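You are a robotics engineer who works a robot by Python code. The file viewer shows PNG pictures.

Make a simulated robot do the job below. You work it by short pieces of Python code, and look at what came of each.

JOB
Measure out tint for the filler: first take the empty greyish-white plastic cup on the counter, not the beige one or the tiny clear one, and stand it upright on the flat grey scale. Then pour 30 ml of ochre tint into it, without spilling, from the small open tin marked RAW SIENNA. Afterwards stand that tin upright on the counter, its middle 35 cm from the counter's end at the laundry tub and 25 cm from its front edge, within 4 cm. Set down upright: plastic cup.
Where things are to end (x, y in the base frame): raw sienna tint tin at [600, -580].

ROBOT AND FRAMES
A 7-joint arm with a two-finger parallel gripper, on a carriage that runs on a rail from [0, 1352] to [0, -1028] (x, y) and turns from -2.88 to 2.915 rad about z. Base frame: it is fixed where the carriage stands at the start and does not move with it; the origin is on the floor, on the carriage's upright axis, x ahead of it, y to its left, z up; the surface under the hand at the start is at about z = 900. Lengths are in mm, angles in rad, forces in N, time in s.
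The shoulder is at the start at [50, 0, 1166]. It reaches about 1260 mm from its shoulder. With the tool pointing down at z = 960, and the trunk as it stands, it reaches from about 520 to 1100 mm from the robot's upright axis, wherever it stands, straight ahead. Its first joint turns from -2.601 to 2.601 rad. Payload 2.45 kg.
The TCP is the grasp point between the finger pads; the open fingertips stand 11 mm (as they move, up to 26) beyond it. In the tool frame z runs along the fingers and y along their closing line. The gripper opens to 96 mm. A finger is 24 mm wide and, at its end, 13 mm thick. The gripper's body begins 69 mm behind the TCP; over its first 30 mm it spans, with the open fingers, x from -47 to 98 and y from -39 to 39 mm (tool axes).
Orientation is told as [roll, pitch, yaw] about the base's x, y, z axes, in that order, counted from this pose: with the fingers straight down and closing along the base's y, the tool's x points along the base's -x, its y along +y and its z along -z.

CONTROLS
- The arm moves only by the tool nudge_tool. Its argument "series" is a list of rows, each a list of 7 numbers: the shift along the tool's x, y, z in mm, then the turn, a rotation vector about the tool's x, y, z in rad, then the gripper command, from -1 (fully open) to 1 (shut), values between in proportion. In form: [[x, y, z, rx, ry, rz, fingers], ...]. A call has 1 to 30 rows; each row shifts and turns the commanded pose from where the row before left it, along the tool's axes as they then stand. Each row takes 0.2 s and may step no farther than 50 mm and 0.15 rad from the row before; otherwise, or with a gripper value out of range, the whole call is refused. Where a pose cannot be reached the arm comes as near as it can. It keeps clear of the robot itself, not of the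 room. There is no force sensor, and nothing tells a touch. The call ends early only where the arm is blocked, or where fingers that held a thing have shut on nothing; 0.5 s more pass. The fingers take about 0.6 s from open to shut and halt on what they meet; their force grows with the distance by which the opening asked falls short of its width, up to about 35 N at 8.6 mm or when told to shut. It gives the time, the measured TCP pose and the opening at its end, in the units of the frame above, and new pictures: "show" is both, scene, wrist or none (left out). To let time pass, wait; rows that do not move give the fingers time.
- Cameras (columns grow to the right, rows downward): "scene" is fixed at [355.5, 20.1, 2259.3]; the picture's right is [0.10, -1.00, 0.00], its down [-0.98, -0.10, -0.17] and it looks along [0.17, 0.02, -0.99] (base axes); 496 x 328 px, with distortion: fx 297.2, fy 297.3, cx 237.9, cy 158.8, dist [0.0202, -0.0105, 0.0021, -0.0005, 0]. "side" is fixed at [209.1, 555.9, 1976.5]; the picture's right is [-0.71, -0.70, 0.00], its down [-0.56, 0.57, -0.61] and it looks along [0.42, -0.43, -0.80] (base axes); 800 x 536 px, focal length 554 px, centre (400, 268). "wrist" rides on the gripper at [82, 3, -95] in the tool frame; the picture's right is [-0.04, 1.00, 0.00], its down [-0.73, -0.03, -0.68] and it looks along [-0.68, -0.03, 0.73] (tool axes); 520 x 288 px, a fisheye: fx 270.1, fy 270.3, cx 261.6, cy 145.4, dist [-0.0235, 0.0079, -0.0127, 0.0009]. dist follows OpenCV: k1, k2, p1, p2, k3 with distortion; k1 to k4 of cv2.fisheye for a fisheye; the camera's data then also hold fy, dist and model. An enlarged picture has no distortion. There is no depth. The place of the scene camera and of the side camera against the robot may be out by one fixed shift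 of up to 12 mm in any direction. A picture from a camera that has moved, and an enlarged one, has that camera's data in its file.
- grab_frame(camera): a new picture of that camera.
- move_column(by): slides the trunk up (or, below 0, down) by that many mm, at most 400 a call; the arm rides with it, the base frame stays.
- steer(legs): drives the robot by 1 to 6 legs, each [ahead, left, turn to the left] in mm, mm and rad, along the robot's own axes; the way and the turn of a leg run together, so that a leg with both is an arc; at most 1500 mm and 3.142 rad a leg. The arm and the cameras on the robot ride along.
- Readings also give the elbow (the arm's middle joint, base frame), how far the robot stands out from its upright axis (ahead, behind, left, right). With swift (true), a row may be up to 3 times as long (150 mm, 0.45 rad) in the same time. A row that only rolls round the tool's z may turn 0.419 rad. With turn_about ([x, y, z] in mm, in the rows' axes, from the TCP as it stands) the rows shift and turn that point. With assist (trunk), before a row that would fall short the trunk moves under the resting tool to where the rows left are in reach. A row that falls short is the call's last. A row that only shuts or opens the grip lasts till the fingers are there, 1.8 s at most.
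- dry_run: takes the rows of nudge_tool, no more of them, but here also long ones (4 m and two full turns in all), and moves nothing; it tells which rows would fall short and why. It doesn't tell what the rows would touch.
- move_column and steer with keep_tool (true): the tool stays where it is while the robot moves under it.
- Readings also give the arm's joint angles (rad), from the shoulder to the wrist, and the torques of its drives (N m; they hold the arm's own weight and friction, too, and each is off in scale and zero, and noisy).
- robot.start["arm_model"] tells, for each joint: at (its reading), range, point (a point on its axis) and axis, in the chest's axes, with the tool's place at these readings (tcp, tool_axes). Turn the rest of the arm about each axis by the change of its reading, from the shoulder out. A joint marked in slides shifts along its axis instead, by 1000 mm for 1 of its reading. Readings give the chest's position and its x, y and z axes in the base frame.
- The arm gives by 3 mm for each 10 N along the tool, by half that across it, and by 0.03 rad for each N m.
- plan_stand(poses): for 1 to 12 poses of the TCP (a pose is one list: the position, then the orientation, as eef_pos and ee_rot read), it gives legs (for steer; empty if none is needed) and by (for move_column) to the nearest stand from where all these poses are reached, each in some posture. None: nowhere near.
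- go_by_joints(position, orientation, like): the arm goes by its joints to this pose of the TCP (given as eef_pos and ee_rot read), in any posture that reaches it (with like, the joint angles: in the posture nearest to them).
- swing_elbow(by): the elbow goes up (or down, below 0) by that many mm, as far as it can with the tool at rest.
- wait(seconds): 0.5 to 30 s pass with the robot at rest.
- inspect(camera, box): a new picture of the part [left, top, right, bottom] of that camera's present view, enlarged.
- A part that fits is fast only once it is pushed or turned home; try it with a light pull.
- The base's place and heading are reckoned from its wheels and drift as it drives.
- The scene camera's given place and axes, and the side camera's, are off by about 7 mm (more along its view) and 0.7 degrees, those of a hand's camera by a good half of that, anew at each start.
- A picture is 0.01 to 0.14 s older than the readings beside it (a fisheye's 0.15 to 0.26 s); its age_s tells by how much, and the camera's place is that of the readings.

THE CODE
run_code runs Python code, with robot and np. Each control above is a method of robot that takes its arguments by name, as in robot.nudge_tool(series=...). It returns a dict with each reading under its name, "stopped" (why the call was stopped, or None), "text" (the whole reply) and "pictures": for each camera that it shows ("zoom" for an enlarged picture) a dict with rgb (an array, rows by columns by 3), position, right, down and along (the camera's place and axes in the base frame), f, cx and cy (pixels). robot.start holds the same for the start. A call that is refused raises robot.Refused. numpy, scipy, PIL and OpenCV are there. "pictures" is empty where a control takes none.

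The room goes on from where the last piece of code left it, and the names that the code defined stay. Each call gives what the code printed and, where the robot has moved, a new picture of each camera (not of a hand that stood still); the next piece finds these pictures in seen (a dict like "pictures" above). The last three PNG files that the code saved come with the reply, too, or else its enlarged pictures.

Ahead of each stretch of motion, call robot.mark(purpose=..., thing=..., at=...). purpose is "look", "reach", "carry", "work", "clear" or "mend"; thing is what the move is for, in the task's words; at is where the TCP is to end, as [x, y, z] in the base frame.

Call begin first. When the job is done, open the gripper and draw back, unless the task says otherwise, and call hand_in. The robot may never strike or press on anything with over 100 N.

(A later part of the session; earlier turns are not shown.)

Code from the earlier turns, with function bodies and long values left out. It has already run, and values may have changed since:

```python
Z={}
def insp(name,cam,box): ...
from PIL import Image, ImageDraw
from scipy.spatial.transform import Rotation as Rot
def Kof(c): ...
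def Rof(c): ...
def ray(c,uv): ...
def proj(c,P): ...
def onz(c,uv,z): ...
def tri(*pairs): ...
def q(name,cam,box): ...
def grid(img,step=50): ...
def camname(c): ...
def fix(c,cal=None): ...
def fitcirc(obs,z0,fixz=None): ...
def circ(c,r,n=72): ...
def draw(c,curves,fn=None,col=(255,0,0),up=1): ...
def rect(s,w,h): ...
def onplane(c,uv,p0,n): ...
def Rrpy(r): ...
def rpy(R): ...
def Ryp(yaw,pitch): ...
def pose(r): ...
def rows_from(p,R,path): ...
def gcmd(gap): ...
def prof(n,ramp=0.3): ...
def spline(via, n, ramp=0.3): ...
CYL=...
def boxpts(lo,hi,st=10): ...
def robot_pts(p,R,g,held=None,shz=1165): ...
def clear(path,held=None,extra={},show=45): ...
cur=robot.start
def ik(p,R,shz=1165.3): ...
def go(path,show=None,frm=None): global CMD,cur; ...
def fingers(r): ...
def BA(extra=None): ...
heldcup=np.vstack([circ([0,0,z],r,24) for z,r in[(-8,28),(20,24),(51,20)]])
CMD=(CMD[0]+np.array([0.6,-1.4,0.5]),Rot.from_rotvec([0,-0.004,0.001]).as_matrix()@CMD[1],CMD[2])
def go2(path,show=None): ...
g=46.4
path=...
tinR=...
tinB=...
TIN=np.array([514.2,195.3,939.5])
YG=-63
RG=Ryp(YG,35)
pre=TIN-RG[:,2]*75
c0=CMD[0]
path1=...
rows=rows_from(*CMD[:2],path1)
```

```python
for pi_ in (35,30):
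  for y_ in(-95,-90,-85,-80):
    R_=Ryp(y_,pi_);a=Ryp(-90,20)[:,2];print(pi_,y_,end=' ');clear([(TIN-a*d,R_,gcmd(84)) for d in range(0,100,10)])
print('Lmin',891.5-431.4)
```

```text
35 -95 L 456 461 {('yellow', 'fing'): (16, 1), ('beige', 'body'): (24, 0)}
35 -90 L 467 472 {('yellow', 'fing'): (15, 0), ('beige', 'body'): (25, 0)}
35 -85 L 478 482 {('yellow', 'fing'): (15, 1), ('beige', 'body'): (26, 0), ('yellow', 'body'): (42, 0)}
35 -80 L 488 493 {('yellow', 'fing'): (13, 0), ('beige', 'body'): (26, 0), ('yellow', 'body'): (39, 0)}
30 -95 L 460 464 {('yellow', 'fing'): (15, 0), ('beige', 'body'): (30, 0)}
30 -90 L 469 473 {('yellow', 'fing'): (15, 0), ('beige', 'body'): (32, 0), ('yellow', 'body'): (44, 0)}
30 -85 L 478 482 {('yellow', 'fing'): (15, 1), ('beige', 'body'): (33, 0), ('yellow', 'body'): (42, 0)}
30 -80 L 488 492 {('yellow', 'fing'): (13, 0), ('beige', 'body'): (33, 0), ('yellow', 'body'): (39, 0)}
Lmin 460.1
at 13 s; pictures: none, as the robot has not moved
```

```python
YG,PG=-85,33;RG=Ryp(YG,PG); pre=TIN-Ryp(-90,20)[:,2]*68; print(pre)
c0=CMD[0]
path1=[(c0,CMD[1],gcmd(76))]+spline([[*c0,-75,0,76],[919,127,1003,-75,0,76],[880,122,1035,-76,3,76],[760,118,1062,-79,15,80],[570,135,1055,-84,31,84],[*pre,YG,PG,84]],19,0.3)
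clear(path1,extra={'cup':(920,132,28,976),'tin':(514,195,35,964)})
robot.mark(purpose='clear',thing='greyish-white plastic cup',at=c0.tolist())
go2(path1[:1])
robot.mark(purpose='reach',thing='RAW SIENNA tint tin',at=TIN.tolist())
go2(path1[1:])
q('scup3','side',[275,235,355,305]);q('wtin','wrist',[180,20,340,170]);q('stin2','side',[365,330,475,425])
tc=[circ([514,195.2,963.7],34.9),circ([514,195.2,963.7],26.2),circ([514.5,195.4,900],34.8)]
Image.fromarray(Z['scup3']['rgb']).save('a.png');draw(Z['wtin'],tc,'b.png');draw(Z['stin2'],tc+fingers(cur),'c.png')
```

```text
[ 514.2    172.043 1003.399]
L 478 880 {('cup', 'fing'): (9, 3), ('tin', 'fing'): (21, 19), ('shelf', 'wrist'): (22, 6), ('yellow', 'fing'): (23, 16), ('peg', 'wrist'): (42, 3)}
t 13.7 pos [920.6 129.2 966.8] err [-0.4  1.2 -0.5] roterr [ 0.002  0.001 -0.002] gap 76.6 stopped None chest [-0.4, 0.6, 1166.3] q [-0.147, 1.59, 0.22, 0.201, 0.002, -1.592, 1.459]
t 17.8 pos [ 513.3  173.3 1002.7] err [-0.9    1.257 -0.699] roterr [-0.005 -0.005  0.005] gap 83.2 stopped None chest [-0.5, 0.6, 1166.4] q [-0.119, 1.611, 0.016, 0.002, 0.572, -1.587, 1.614]
at 18 s; pictures: scene, wrist, side, a.png, b.png, c.png
```

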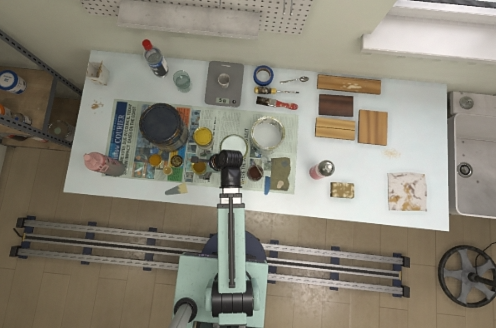

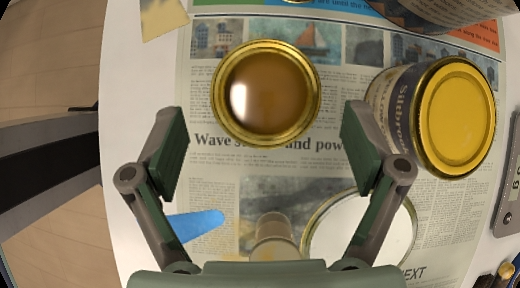

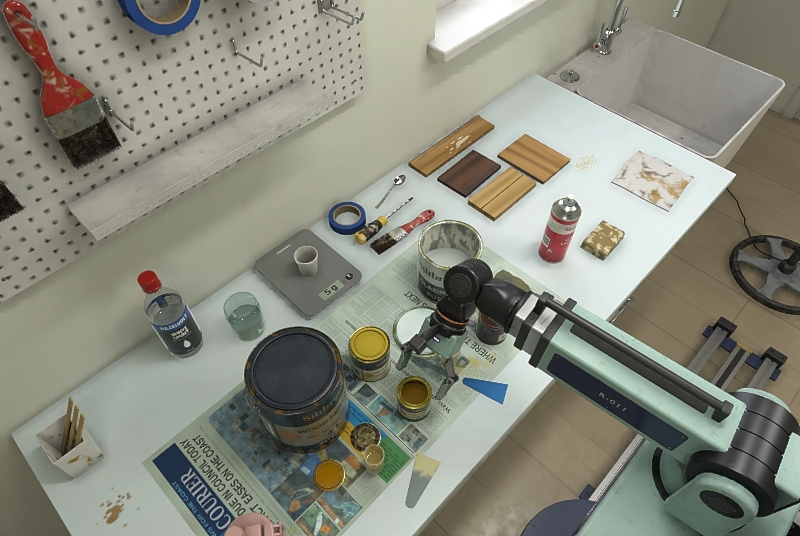

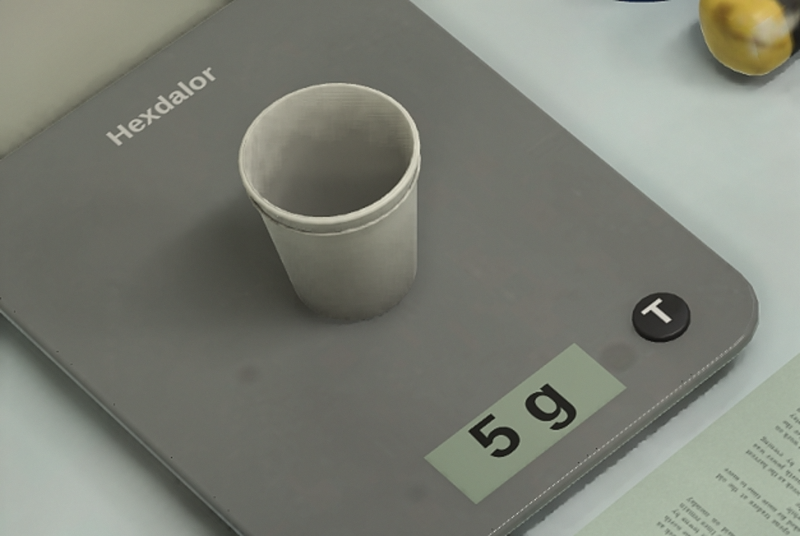

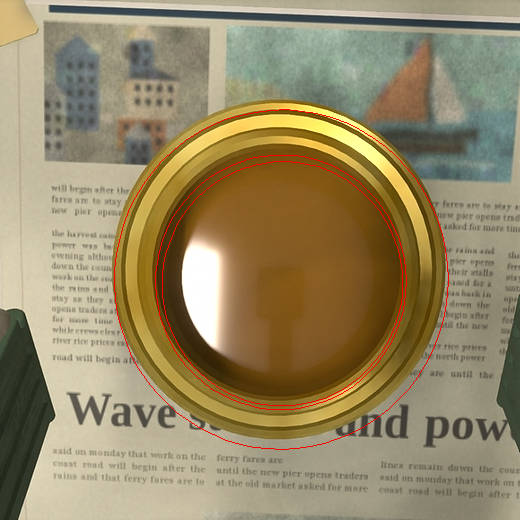

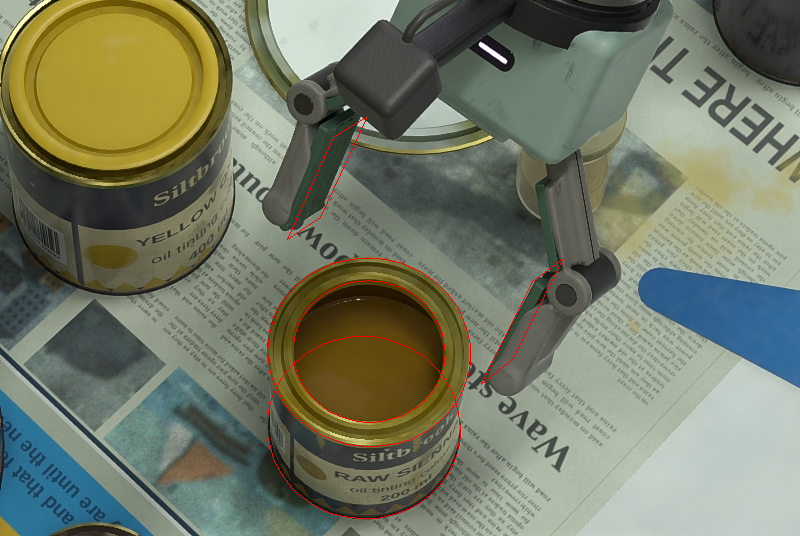

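```python
print(fitcirc([('wtin',[(114,265),(446,265),(280,100),(280,431),(163,148),(398,382)])],963.5,963.5))
q('ccup3','scene',[203,64,245,92]);q('scup4','side',[272,236,342,286]);q('stin3','side',[380,372,450,422])
def big(name,box,up,gain=1.0):
    im=Image.fromarray(np.clip(Z[name]['rgb'].astype(float)*gain,0,255).astype(np.uint8)).crop(box); return im.resize((im.width*up,im.height*up),Image.BICUBIC)
big('ccup3',(150,60,350,280),4).save('a.png');Image.fromarray(Z['scup4']['rgb']).save('b.png')
draw(Z['stin3'],[circ([514.2,195.3,z],33.5) for z in (925,935,945)],'c.png',col=(0,255,255))
```

```text
(array([513.591, 198.153, 963.5  ,  34.279]), array([ 0.4,  0.3, -0.4, -0.4,  0. ,  0.1,  0. ]))
at 18 s; pictures: a.png, b.png, c.png
```

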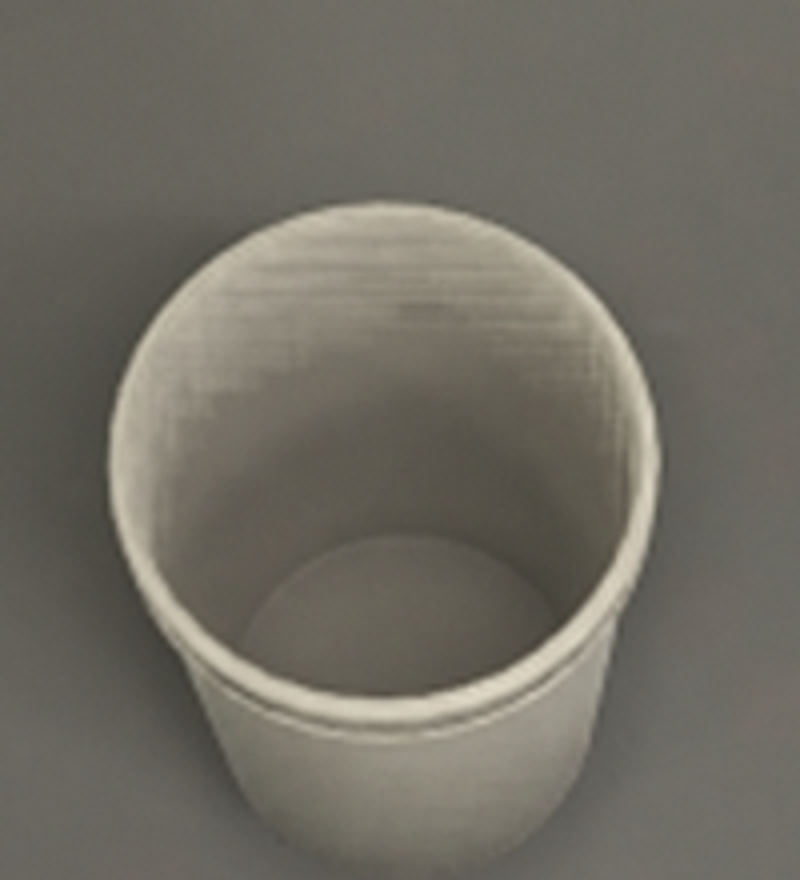

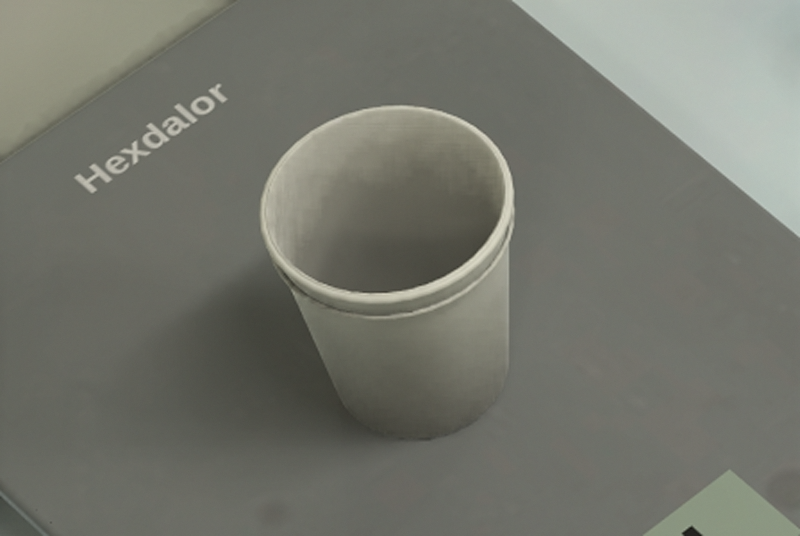

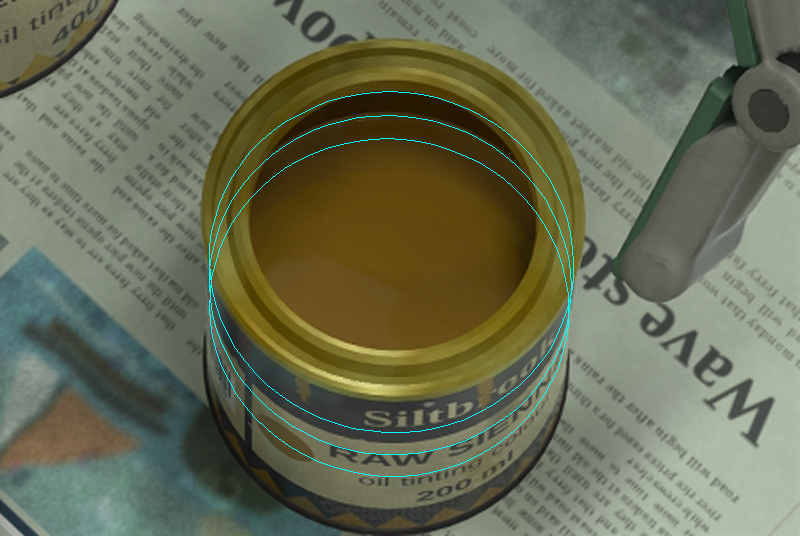

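```python
def unb(pts,box,up): return [((x+0.5)/up-0.5+box[0],(y+0.5)/up-0.5+box[1]) for x,y in pts]
b=(150,60)
CUP=fitcirc([('ccup3',unb([(108,470),(385,201),(661,465),(190,280),(580,275),(135,570),(635,570)],b,4)),('scup4',[(261,215),(300,140),(395,104),(480,133),(514,195),(275,260)])],975);print(CUP)
print('inner',fitcirc([('ccup3',unb([(128,470),(385,696),(643,470),(200,630),(570,632)],b,4)),('scup4',[(269,215),(375,292),(505,195),(460,265),(300,270)])],975))
print('floor',[fitcirc([('ccup3',unb([(243,640),(290,570),(400,534),(500,563),(556,620)],b,4))],z,z)[0] for z in (918,921,924)])
print('base',fitcirc([('scup4',[(350,417),(380,434),(420,440),(470,425),(500,395),(509,365)])],917.3,917.3))
CUP=CUP[0]
TIN=np.array([514.2,196.3,939.5])
path=spline([[*CMD[0],YG,PG,84],[*TIN,YG,PG,84]],8,0.4)
path.append((path[-1][0],path[-1][1],gcmd(56)))
clear(path)
robot.mark(purpose='reach',thing='RAW SIENNA tint tin',at=TIN.tolist())
go2(path)
q('wtin2','wrist',[140,50,390,260]);q('stin4','side',[365,345,475,435])
```

```text
(array([920.753, 130.543, 975.965,  26.989]), array([ 0.2, -0.2,  0.1, -0.2, -0. ,  0. ,  0.2, -0.1,  0. ,  0.6, -0.6, -0.1,  0.1]))
inner (array([920.565, 130.412, 977.667,  25.334]), array([-0.1, -0.2, -0. ,  0.4,  0.6, -0.2,  0. , -0.3, -0.4,  0.2]))
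floor [array([921.107, 131.223, 918.   ,  17.549]), array([919.835, 130.965, 921.   ,  17.509]), array([918.562, 130.706, 924.   ,  17.47 ])]
base (array([920.772, 130.914, 917.3  ,  19.305]), array([ 0.1, -0.2,  0. ,  0.1, -0. , -0. ,  0. ]))
L 478 482 {('yellow', 'fing'): (14, 6), ('beige', 'body'): (30, 8), ('yellow', 'body'): (42, 8)}
t 20.4 pos [513.6 197.8 939.3] err [-0.6  1.5 -0.2] roterr [-0.002 -0.003 -0.004] gap 66.6 stopped None chest [-0.5, 0.6, 1166.4] q [-0.169, 1.477, 0.017, 0.005, 0.576, -1.443, 1.59]
at 20 s; pictures: scene, wrist, side, 068_zoom.png, 069_zoom.png
```

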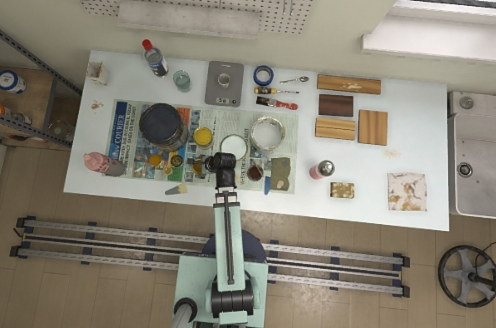

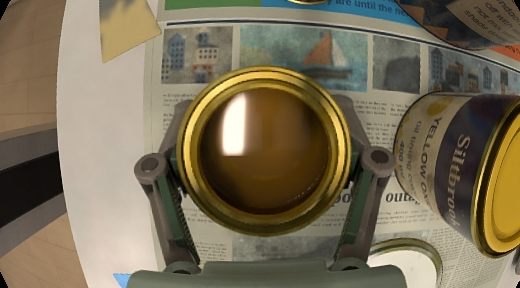

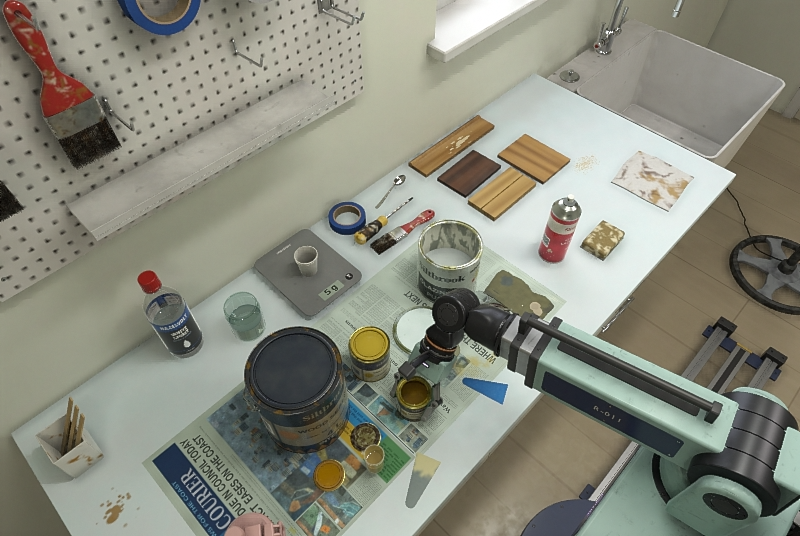

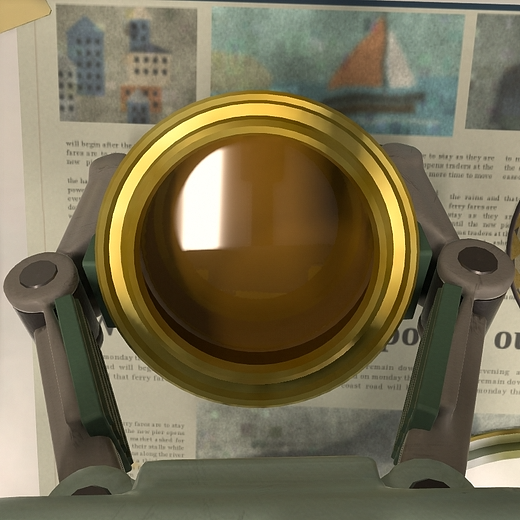

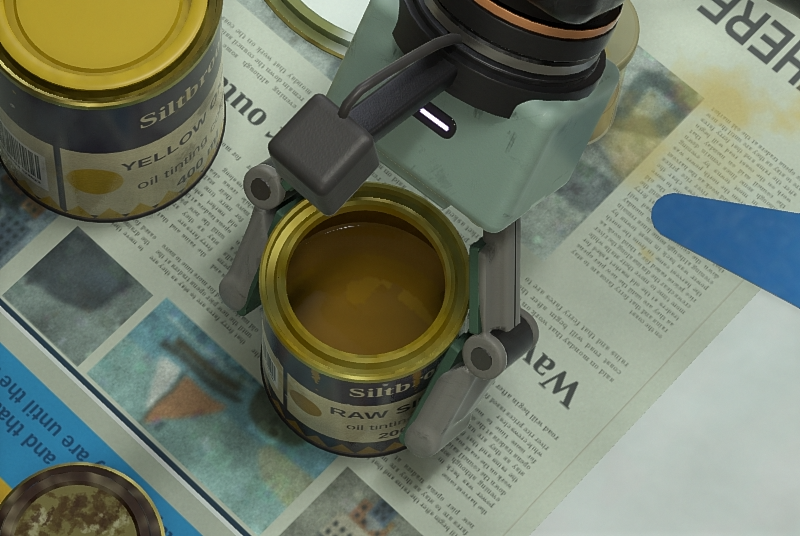

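```python
p,R=pose(cur); PG0,RG0=p.copy(),R.copy(); CMDG=CMD
print('side',fitcirc([('stin4',[(259,280),(473,280),(366,381),(290,350),(440,352),(440,210),(380,182)])],964,964))
print('wrist',fitcirc([('wtin2',[(95,250),(420,250),(257,89),(257,408),(140,135),(372,362),(143,362),(373,135)])],964,964), fitcirc([('wtin2',[(95,250),(420,250),(257,89),(257,408),(140,135),(372,362),(143,362),(373,135)])],962,962)[0])
print('wrist inner',fitcirc([('wtin2',[(138,250),(378,250),(257,133),(257,366)])],959,959)[0])
# volume left at tilt
xs=np.linspace(-33.5,33.5,400); wd=2*np.sqrt(33.5**2-xs**2)
def vleft(th,rl,H=61): return float((np.clip(H+(xs-rl)*np.tan(np.radians(th)),0,H)*wd).sum()*(xs[1]-xs[0])/1000)
for th in range(34,60,2): print(th,round(vleft(th,33.5)),round(vleft(th,26.2)),round(vleft(th,26.2,62.5)))
CUPC=np.array([920.7,130.5,977.5]); YP=-88; GT=gcmd(56)
def pourpose(th,d=-4,gap=6,yaw=YP):
    t=np.radians(th); f=np.array([-np.cos(np.radians(yaw)),-np.sin(np.radians(yaw)),0])
    h=(gap+(27+d)*np.cos(t))/np.sin(t)
    E=CUPC+f*d+[0,0,h]
    return E-f*(34.5*np.cos(t)+24.5*np.sin(t))-np.array([0,0,-34.5*np.sin(t)+24.5*np.cos(t)]),Ryp(yaw,PG-th),GT
for th in (30,40,45,50,55): print(th,pourpose(th)[0])
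heldtin=np.vstack([circ([0,0,z],35,36) for z in np.linspace(-39.5,24.5,12)])@RG
pp=pourpose(32)[0]
path=spline([[*CMD[0],YG,PG,56],[516,190,990,YG,PG,56],[560,150,1042,YG,PG,56],[720,100,1052,-86,PG,56],[860,76,1044,-87.5,PG-8,56],[*pp,YP,PG-32,56]],28,0.3)
clear(path,heldtin,extra={'cup':(920.7,130.5,27,977.5)})
rows=np.array(rows_from(*CMD[:2],path));print(np.linalg.norm(rows[:,:3],axis=1).round(),np.linalg.norm(rows[:,3:6],axis=1).round(2))
clear([pourpose(t) for t in range(32,62,2)],heldtin,extra={'cup':(920.7,130.5,27,977.5)})
```

```text
side (array([514.81 , 195.206, 964.   ,  34.947]), array([-0.1,  0.1,  0.3,  0. , -0.3,  0. ,  0.1,  0. ]))
wrist (array([514.939, 196.348, 964.   ,  34.915]), array([-0.2, -0.1, -0.2,  0. ,  0.2,  0. ,  0. ,  0.1,  0. ])) [514.935 195.919 962.     35.607]
wrist inner [515.189 195.939 959.     26.825]
34 135 152 158
36 129 147 153
38 123 142 148
40 116 137 142
42 109 131 137
44 101 125 131
46 94 119 124
48 86 112 117
50 79 105 110
52 72 99 103
54 66 92 97
56 60 86 90
58 54 80 84
30 [ 922.31   84.4  1025.37]
40 [ 922.312   84.351 1017.653]
45 [ 922.296   84.809 1016.056]
50 [ 922.269   85.583 1015.312]
55 [ 922.231   86.669 1015.138]
L 481 879 {('cup', 'held'): (6, 27), ('yellow', 'held'): (13, 9), ('yellow', 'fing'): (25, 7), ('cup', 'fing'): (29, 26), ('beige', 'body'): (30, 0), ('shelf', 'wrist'): (34, 21), ('peg', 'wrist'): (40, 27), ('yellow', 'body'): (42, 0)}
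[ 0.  2.  6. 11. 16. 18. 24. 31. 26. 24. 27. 29. 30. 29. 28. 28. 29. 29. 27. 24. 20. 17. 14. 10.  6.  3.  1.  0.] [0.   0.   0.   0.   0.   0.   0.   0.   0.   0.   0.   0.   0.   0.   0.   0.01 0.02 0.03 0.04 0.04 0.06 0.09 0.1  0.08 0.06 0.03 0.01 0.  ]
L 879 889 {('cup', 'held'): (6, 14), ('cup', 'fing'): (25, 5), ('shelf', 'wrist'): (39, 0), ('peg', 'wrist'): (40, 0)}
at 20 s; pictures: none, as the robot has not moved
```

```python
pp=pourpose(30,gap=8)[0]
path=spline([[*CMD[0],YG,PG,56],[515,190,992,YG,PG,56],[552,146,1048,YG,PG,56],[720,95,1056,-86,PG-1,56],[855,76,1046,-87.5,PG-9,56],[*pp,YP,PG-30,56]],28,0.3)
clear(path,heldtin,extra={'cup':(920.7,130.5,27,977.5)})
robot.mark(purpose='carry',thing='RAW SIENNA tint tin',at=pp.tolist())
go2(path)
def tincurves(r=None):
    p,R=pose(r or cur); M=R@RG0.T
    return [p+(circ([514.9,195.6,z],rr)-PG0)@M.T for z,rr in[(964,34.9),(964,26.2),(900,34.8)]]
def look(tag,ov=True):
    q('sp'+tag,'side',[268,215,368,305]);q('wp'+tag,'wrist',[140,0,390,250]);q('cp'+tag,'scene',[200,58,260,108])
    cv=tincurves()+[circ(CUPC,25.3)] if ov else []
    draw(Z['sp'+tag],cv,'a.png');draw(Z['wp'+tag],cv,'b.png');draw(Z['cp'+tag],cv,'c.png')
look('30')
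```

```text
L 480 879 {('cup', 'held'): (8, 27), ('yellow', 'held'): (20, 10), ('yellow', 'fing'): (28, 0), ('beige', 'body'): (30, 0), ('shelf', 'wrist'): (30, 22), ('cup', 'fing'): (35, 27), ('peg', 'wrist'): (39, 26), ('yellow', 'body'): (42, 0)}
t 26.2 pos [ 922.4   86.1 1029.4] err [0.09 1.7  0.03] roterr [ 0.003 -0.004  0.002] gap 66.6 stopped None chest [-0.4, 0.7, 1166.4] q [-0.084, 1.662, 0.215, 0.204, 0.056, -1.656, 1.623]
at 26 s; pictures: scene, wrist, side, a.png, b.png, c.png
```

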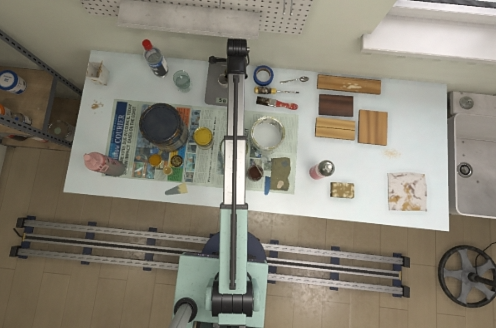

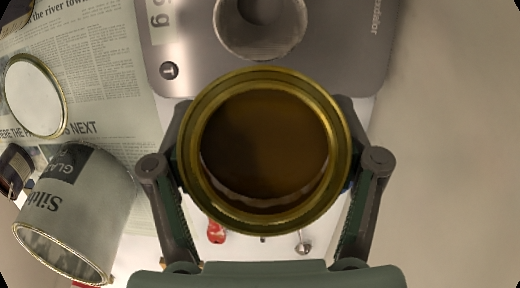

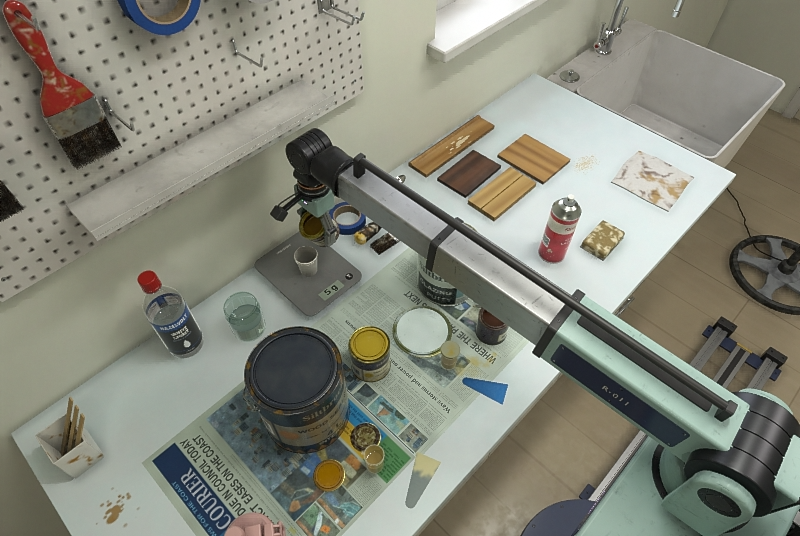

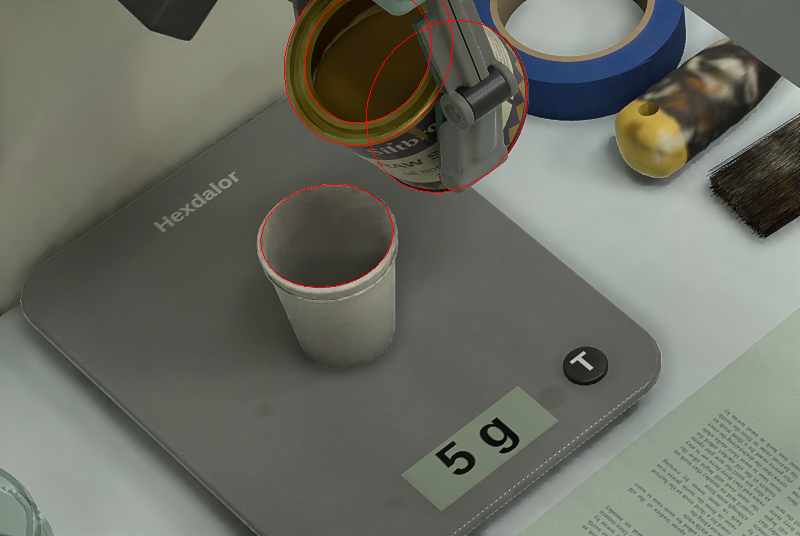

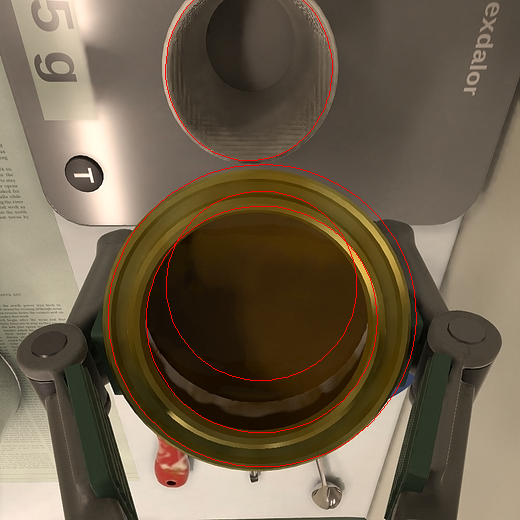

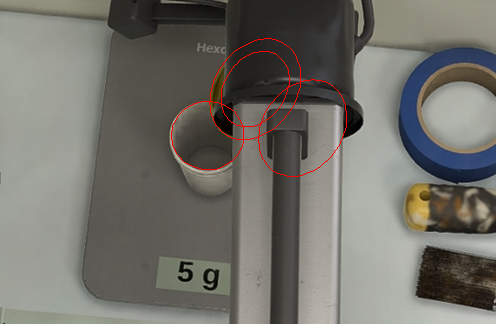

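```python
TH=30;GAP=8
def tilt(th,n,gap=6,hold=0,d=-4):
    global TH,GAP
    s=prof(n,0.4) if n>2 else np.arange(1,n+1)/n
    path=[pourpose(TH+(th-TH)*a,gap=GAP+(gap-GAP)*a,d=d) for a in s]; path+= [path[-1]]*hold
    TH,GAP=th,gap
    return go2(path)
robot.mark(purpose='work',thing='pour 30 ml of tint from the RAW SIENNA tin into the plastic cup',at=pourpose(50)[0].tolist())
tilt(39,7)
def look(tag,ov=False):
    q('sp'+tag,'side',[268,208,368,305]);q('wp'+tag,'wrist',[120,0,400,200]);q('cp'+tag,'scene',[203,64,245,104])
    cv=tincurves()+[circ(CUPC,25.3)] if ov else []
    draw(Z['sp'+tag],cv,'a.png');draw(Z['wp'+tag],cv,'b.png');draw(Z['cp'+tag],cv,'c.png',up=2)
look('39')
```

```text
t 28.1 pos [ 922.    84.4 1017.3] err [-0.313  0.102 -0.808] roterr [0.004 0.002 0.003] gap 66.6 stopped None chest [-0.4, 0.6, 1166.4] q [-0.122, 1.648, 0.215, 0.204, -0.101, -1.658, 1.649]
at 28 s; pictures: scene, wrist, side, a.png, b.png, c.png
```

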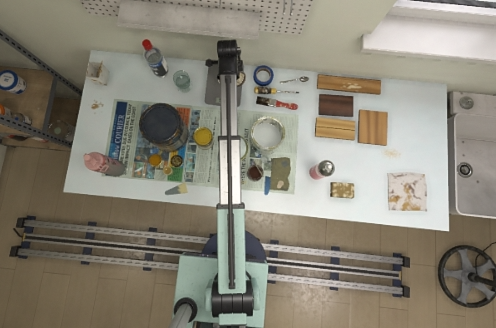

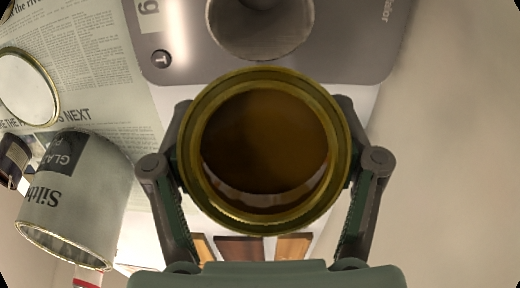

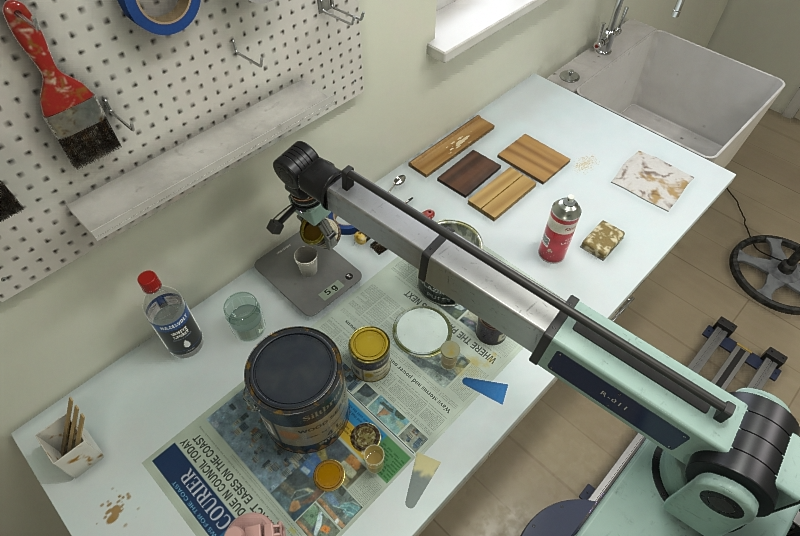

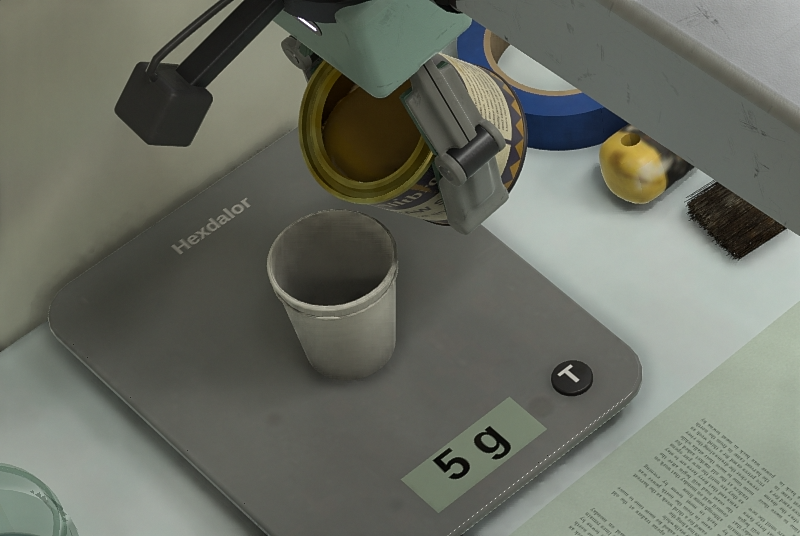

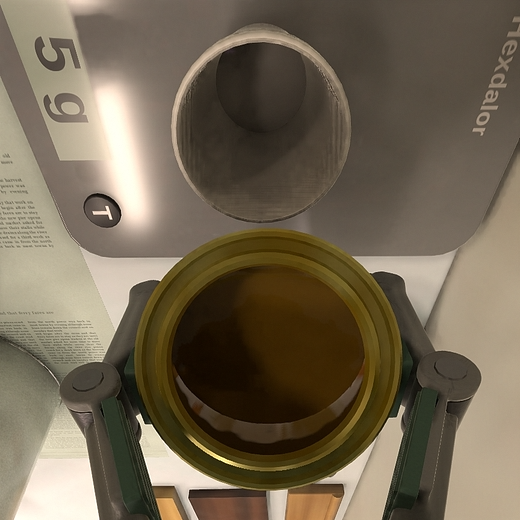

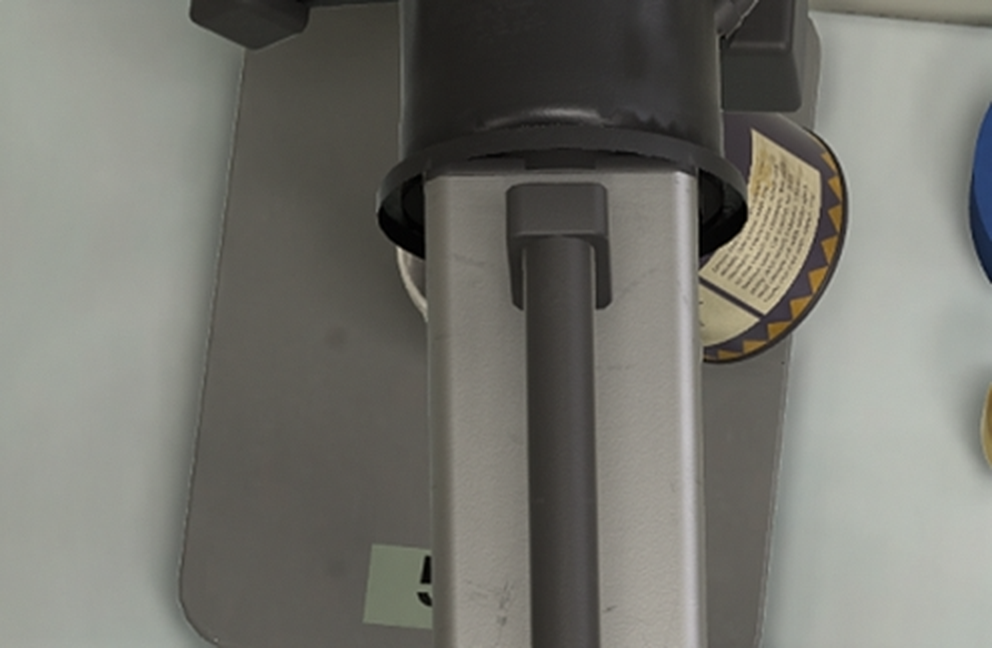

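```python
def look(tag,ov=False):
    q('sp'+tag,'side',[268,208,368,305]);q('wp'+tag,'wrist',[120,0,400,200]);q('sq'+tag,'side',[280,222,345,272])
    cv=tincurves()+[circ(CUPC,25.3)] if ov else []
    draw(Z['sp'+tag],cv,'a.png');draw(Z['wp'+tag],cv,'b.png',up=2);big('sq'+tag,(0,0,800,536),1,1.6).save('c.png')
tilt(43,4);look('43')
```

```text
t 30.1 pos [ 922.3   84.1 1016. ] err [-0.003 -0.487 -0.573] roterr [ 0.002 -0.001  0.   ] gap 66.6 stopped None chest [-0.3, 0.7, 1166.4] q [-0.14, 1.644, 0.216, 0.204, -0.173, -1.658, 1.66]
at 30 s; pictures: scene, wrist, side, a.png, b.png, c.png
```

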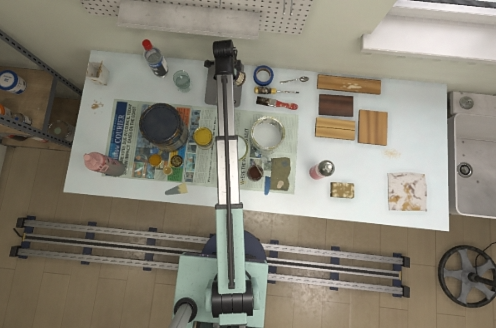

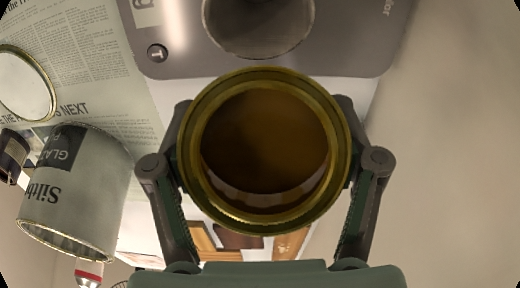

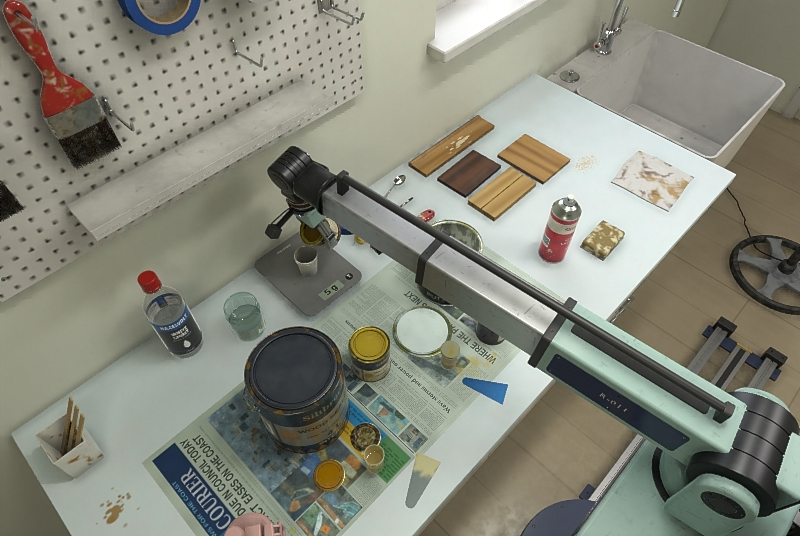

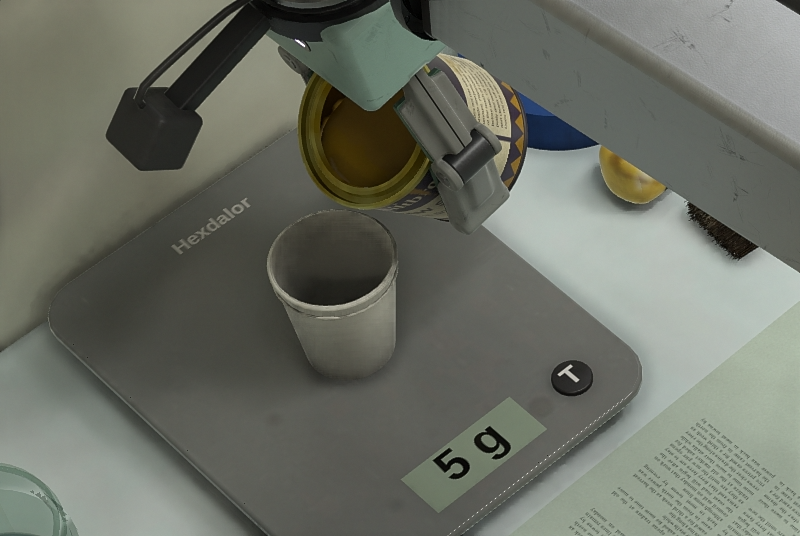

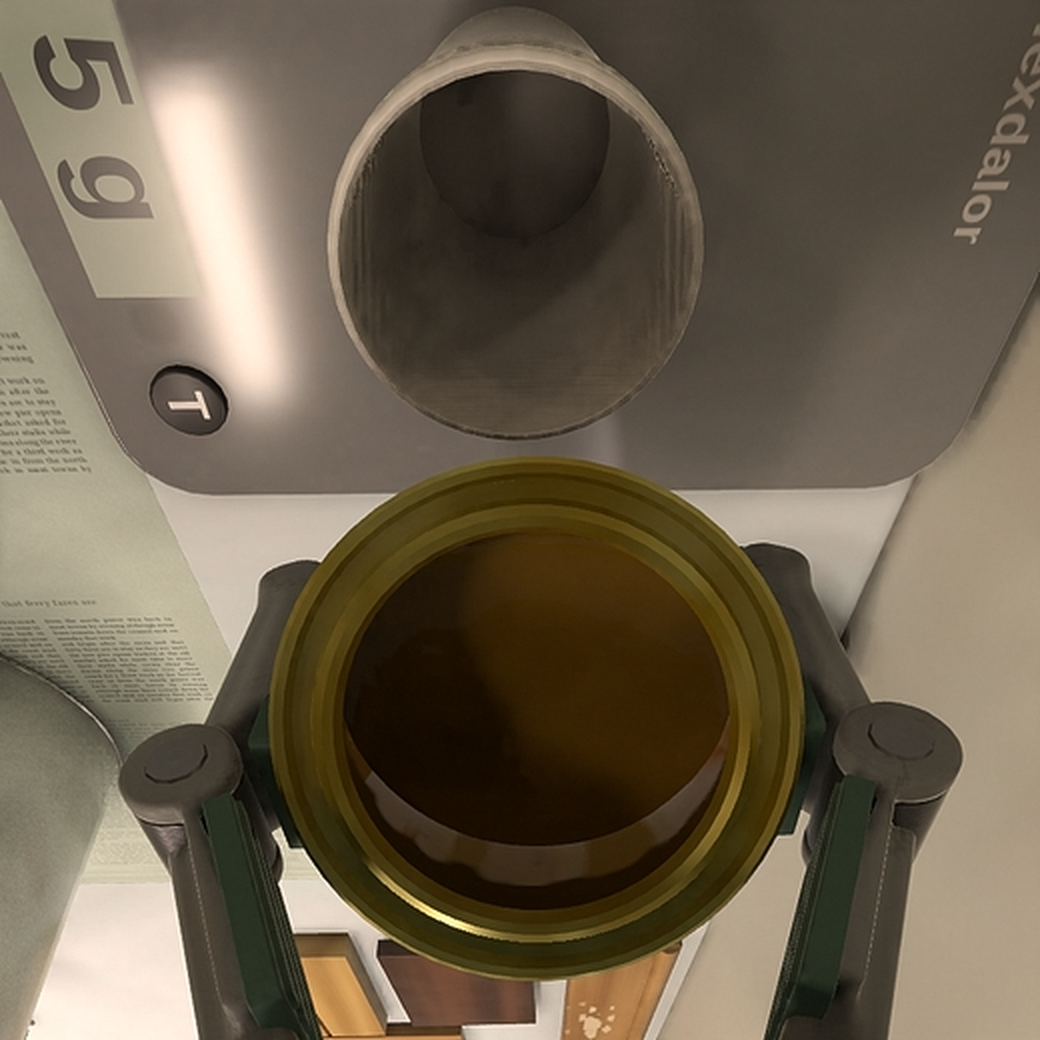

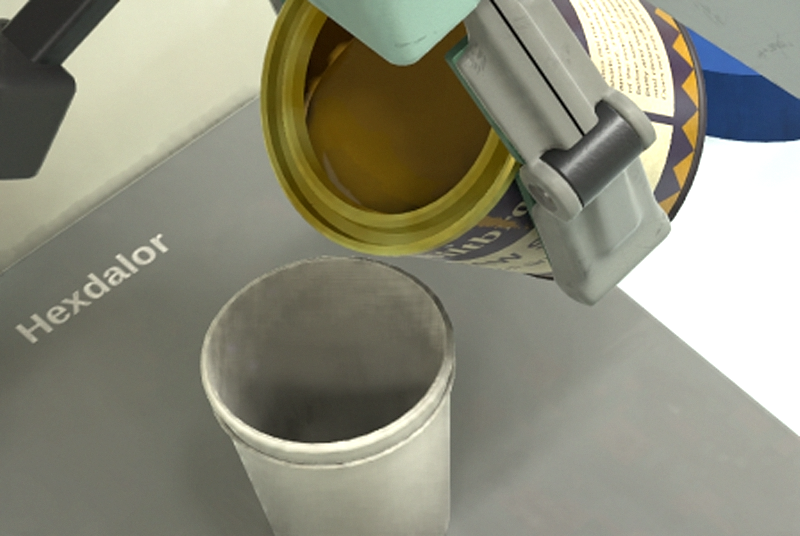

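```python
DD=-4
def tilt(th,n,gap=6,hold=0,d=-2):
    global TH,GAP,DD
    s=prof(n,0.4) if n>2 else np.arange(1,n+1)/n
    path=[pourpose(TH+(th-TH)*a,gap=GAP+(gap-GAP)*a,d=DD+(d-DD)*a) for a in s]; path+= [path[-1]]*hold
    TH,GAP,DD=th,gap,d
    return go2(path)
tilt(47,5);look('47')
```

```text
t 31.9 pos [ 921.5   87.9 1018.8] err [-0.716  0.821  1.26 ] roterr [ 0.     0.002 -0.001] gap 66.6 stopped None chest [-0.4, 0.6, 1166.4] q [-0.159, 1.641, 0.216, 0.206, -0.244, -1.67, 1.674]
at 32 s; pictures: scene, wrist, side, a.png, b.png, c.png
```

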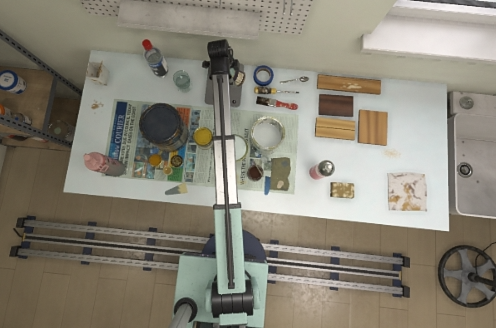

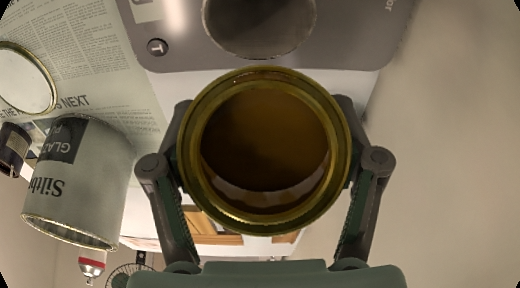

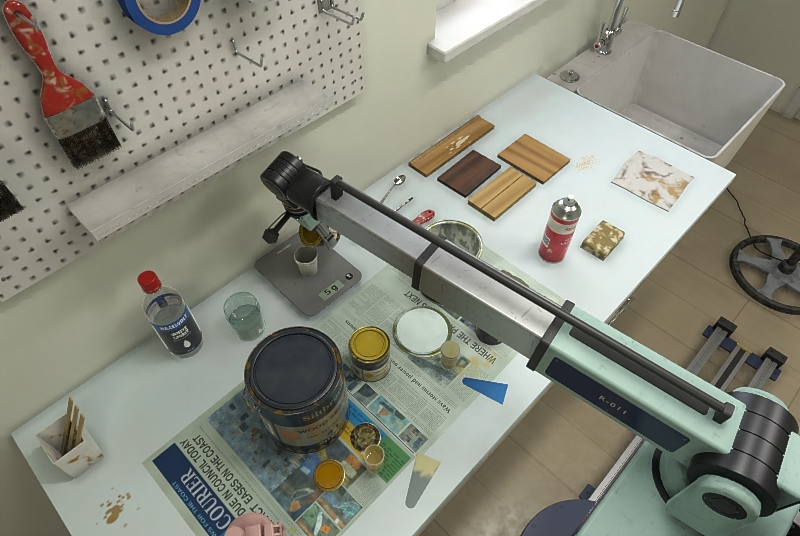

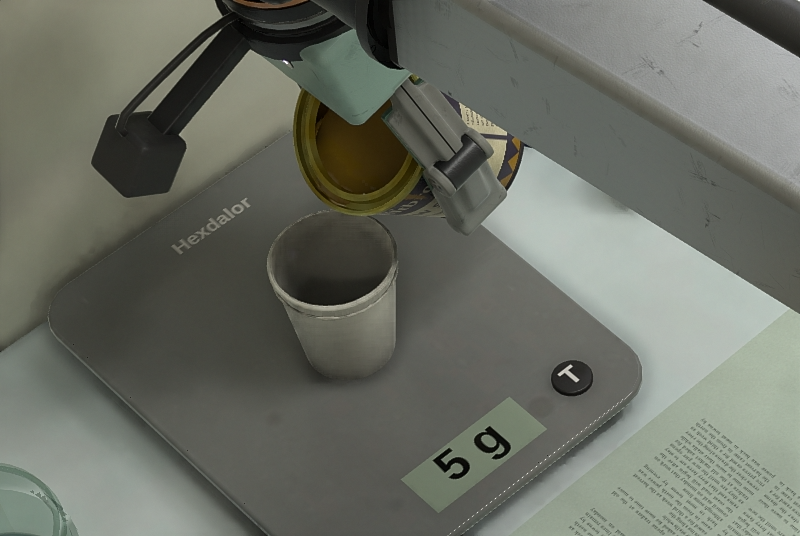

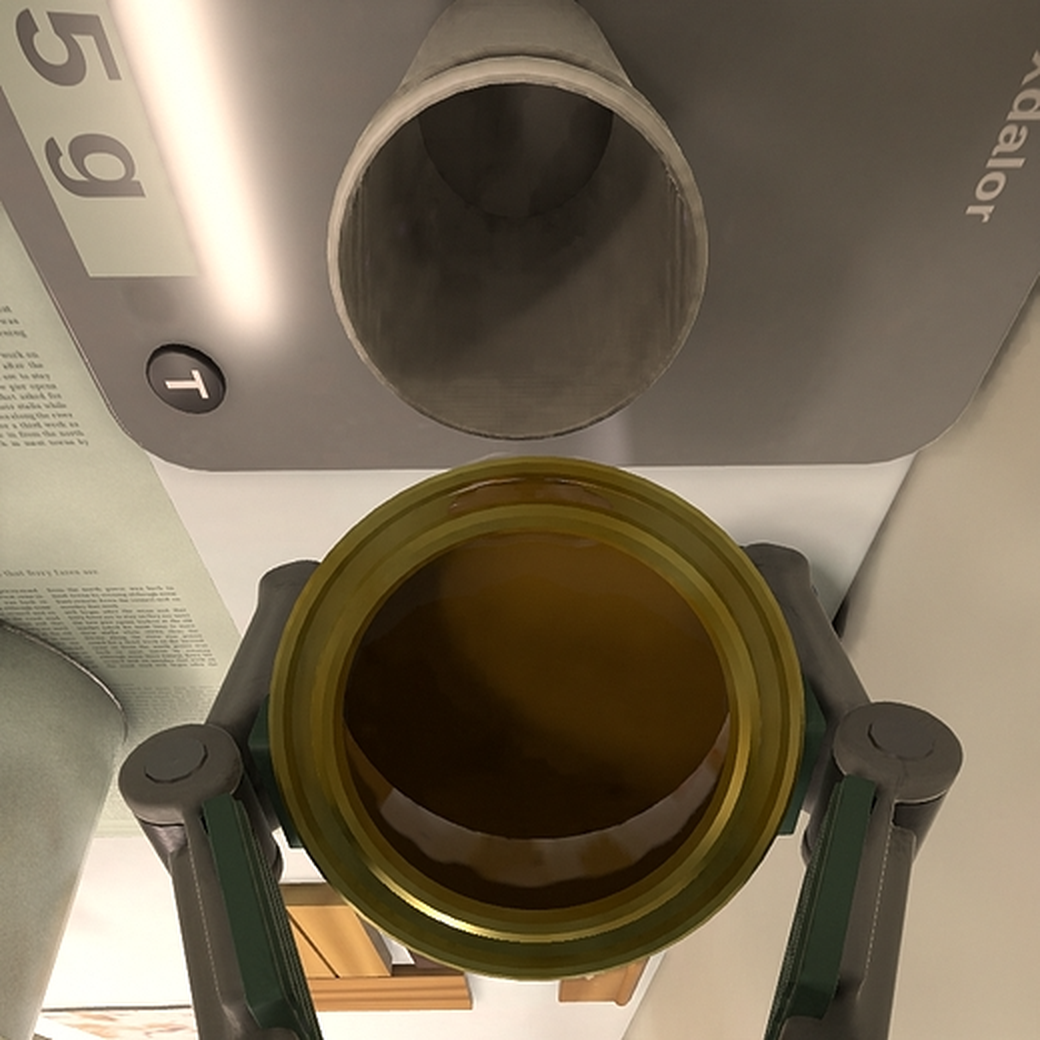

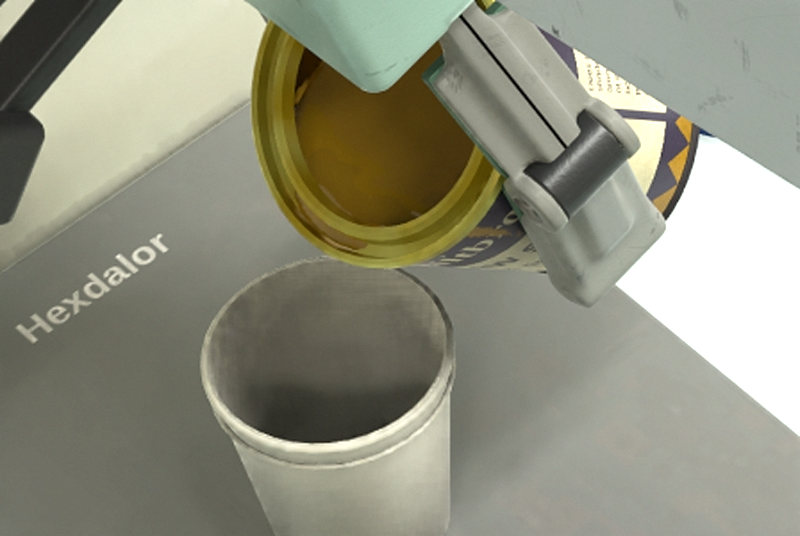

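```python
tilt(50.5,4,d=-3);look('50')
```

```text
t 36.2 pos [ 922.2   87.1 1015.7] err [-0.03   0.423 -0.397] roterr [ 0.002 -0.001  0.   ] gap 66.6 stopped None chest [-0.3, 0.6, 1166.4] q [-0.173, 1.635, 0.216, 0.206, -0.3, -1.672, 1.682]
at 36 s; pictures: scene, wrist, side, a.png, b.png, c.png
```

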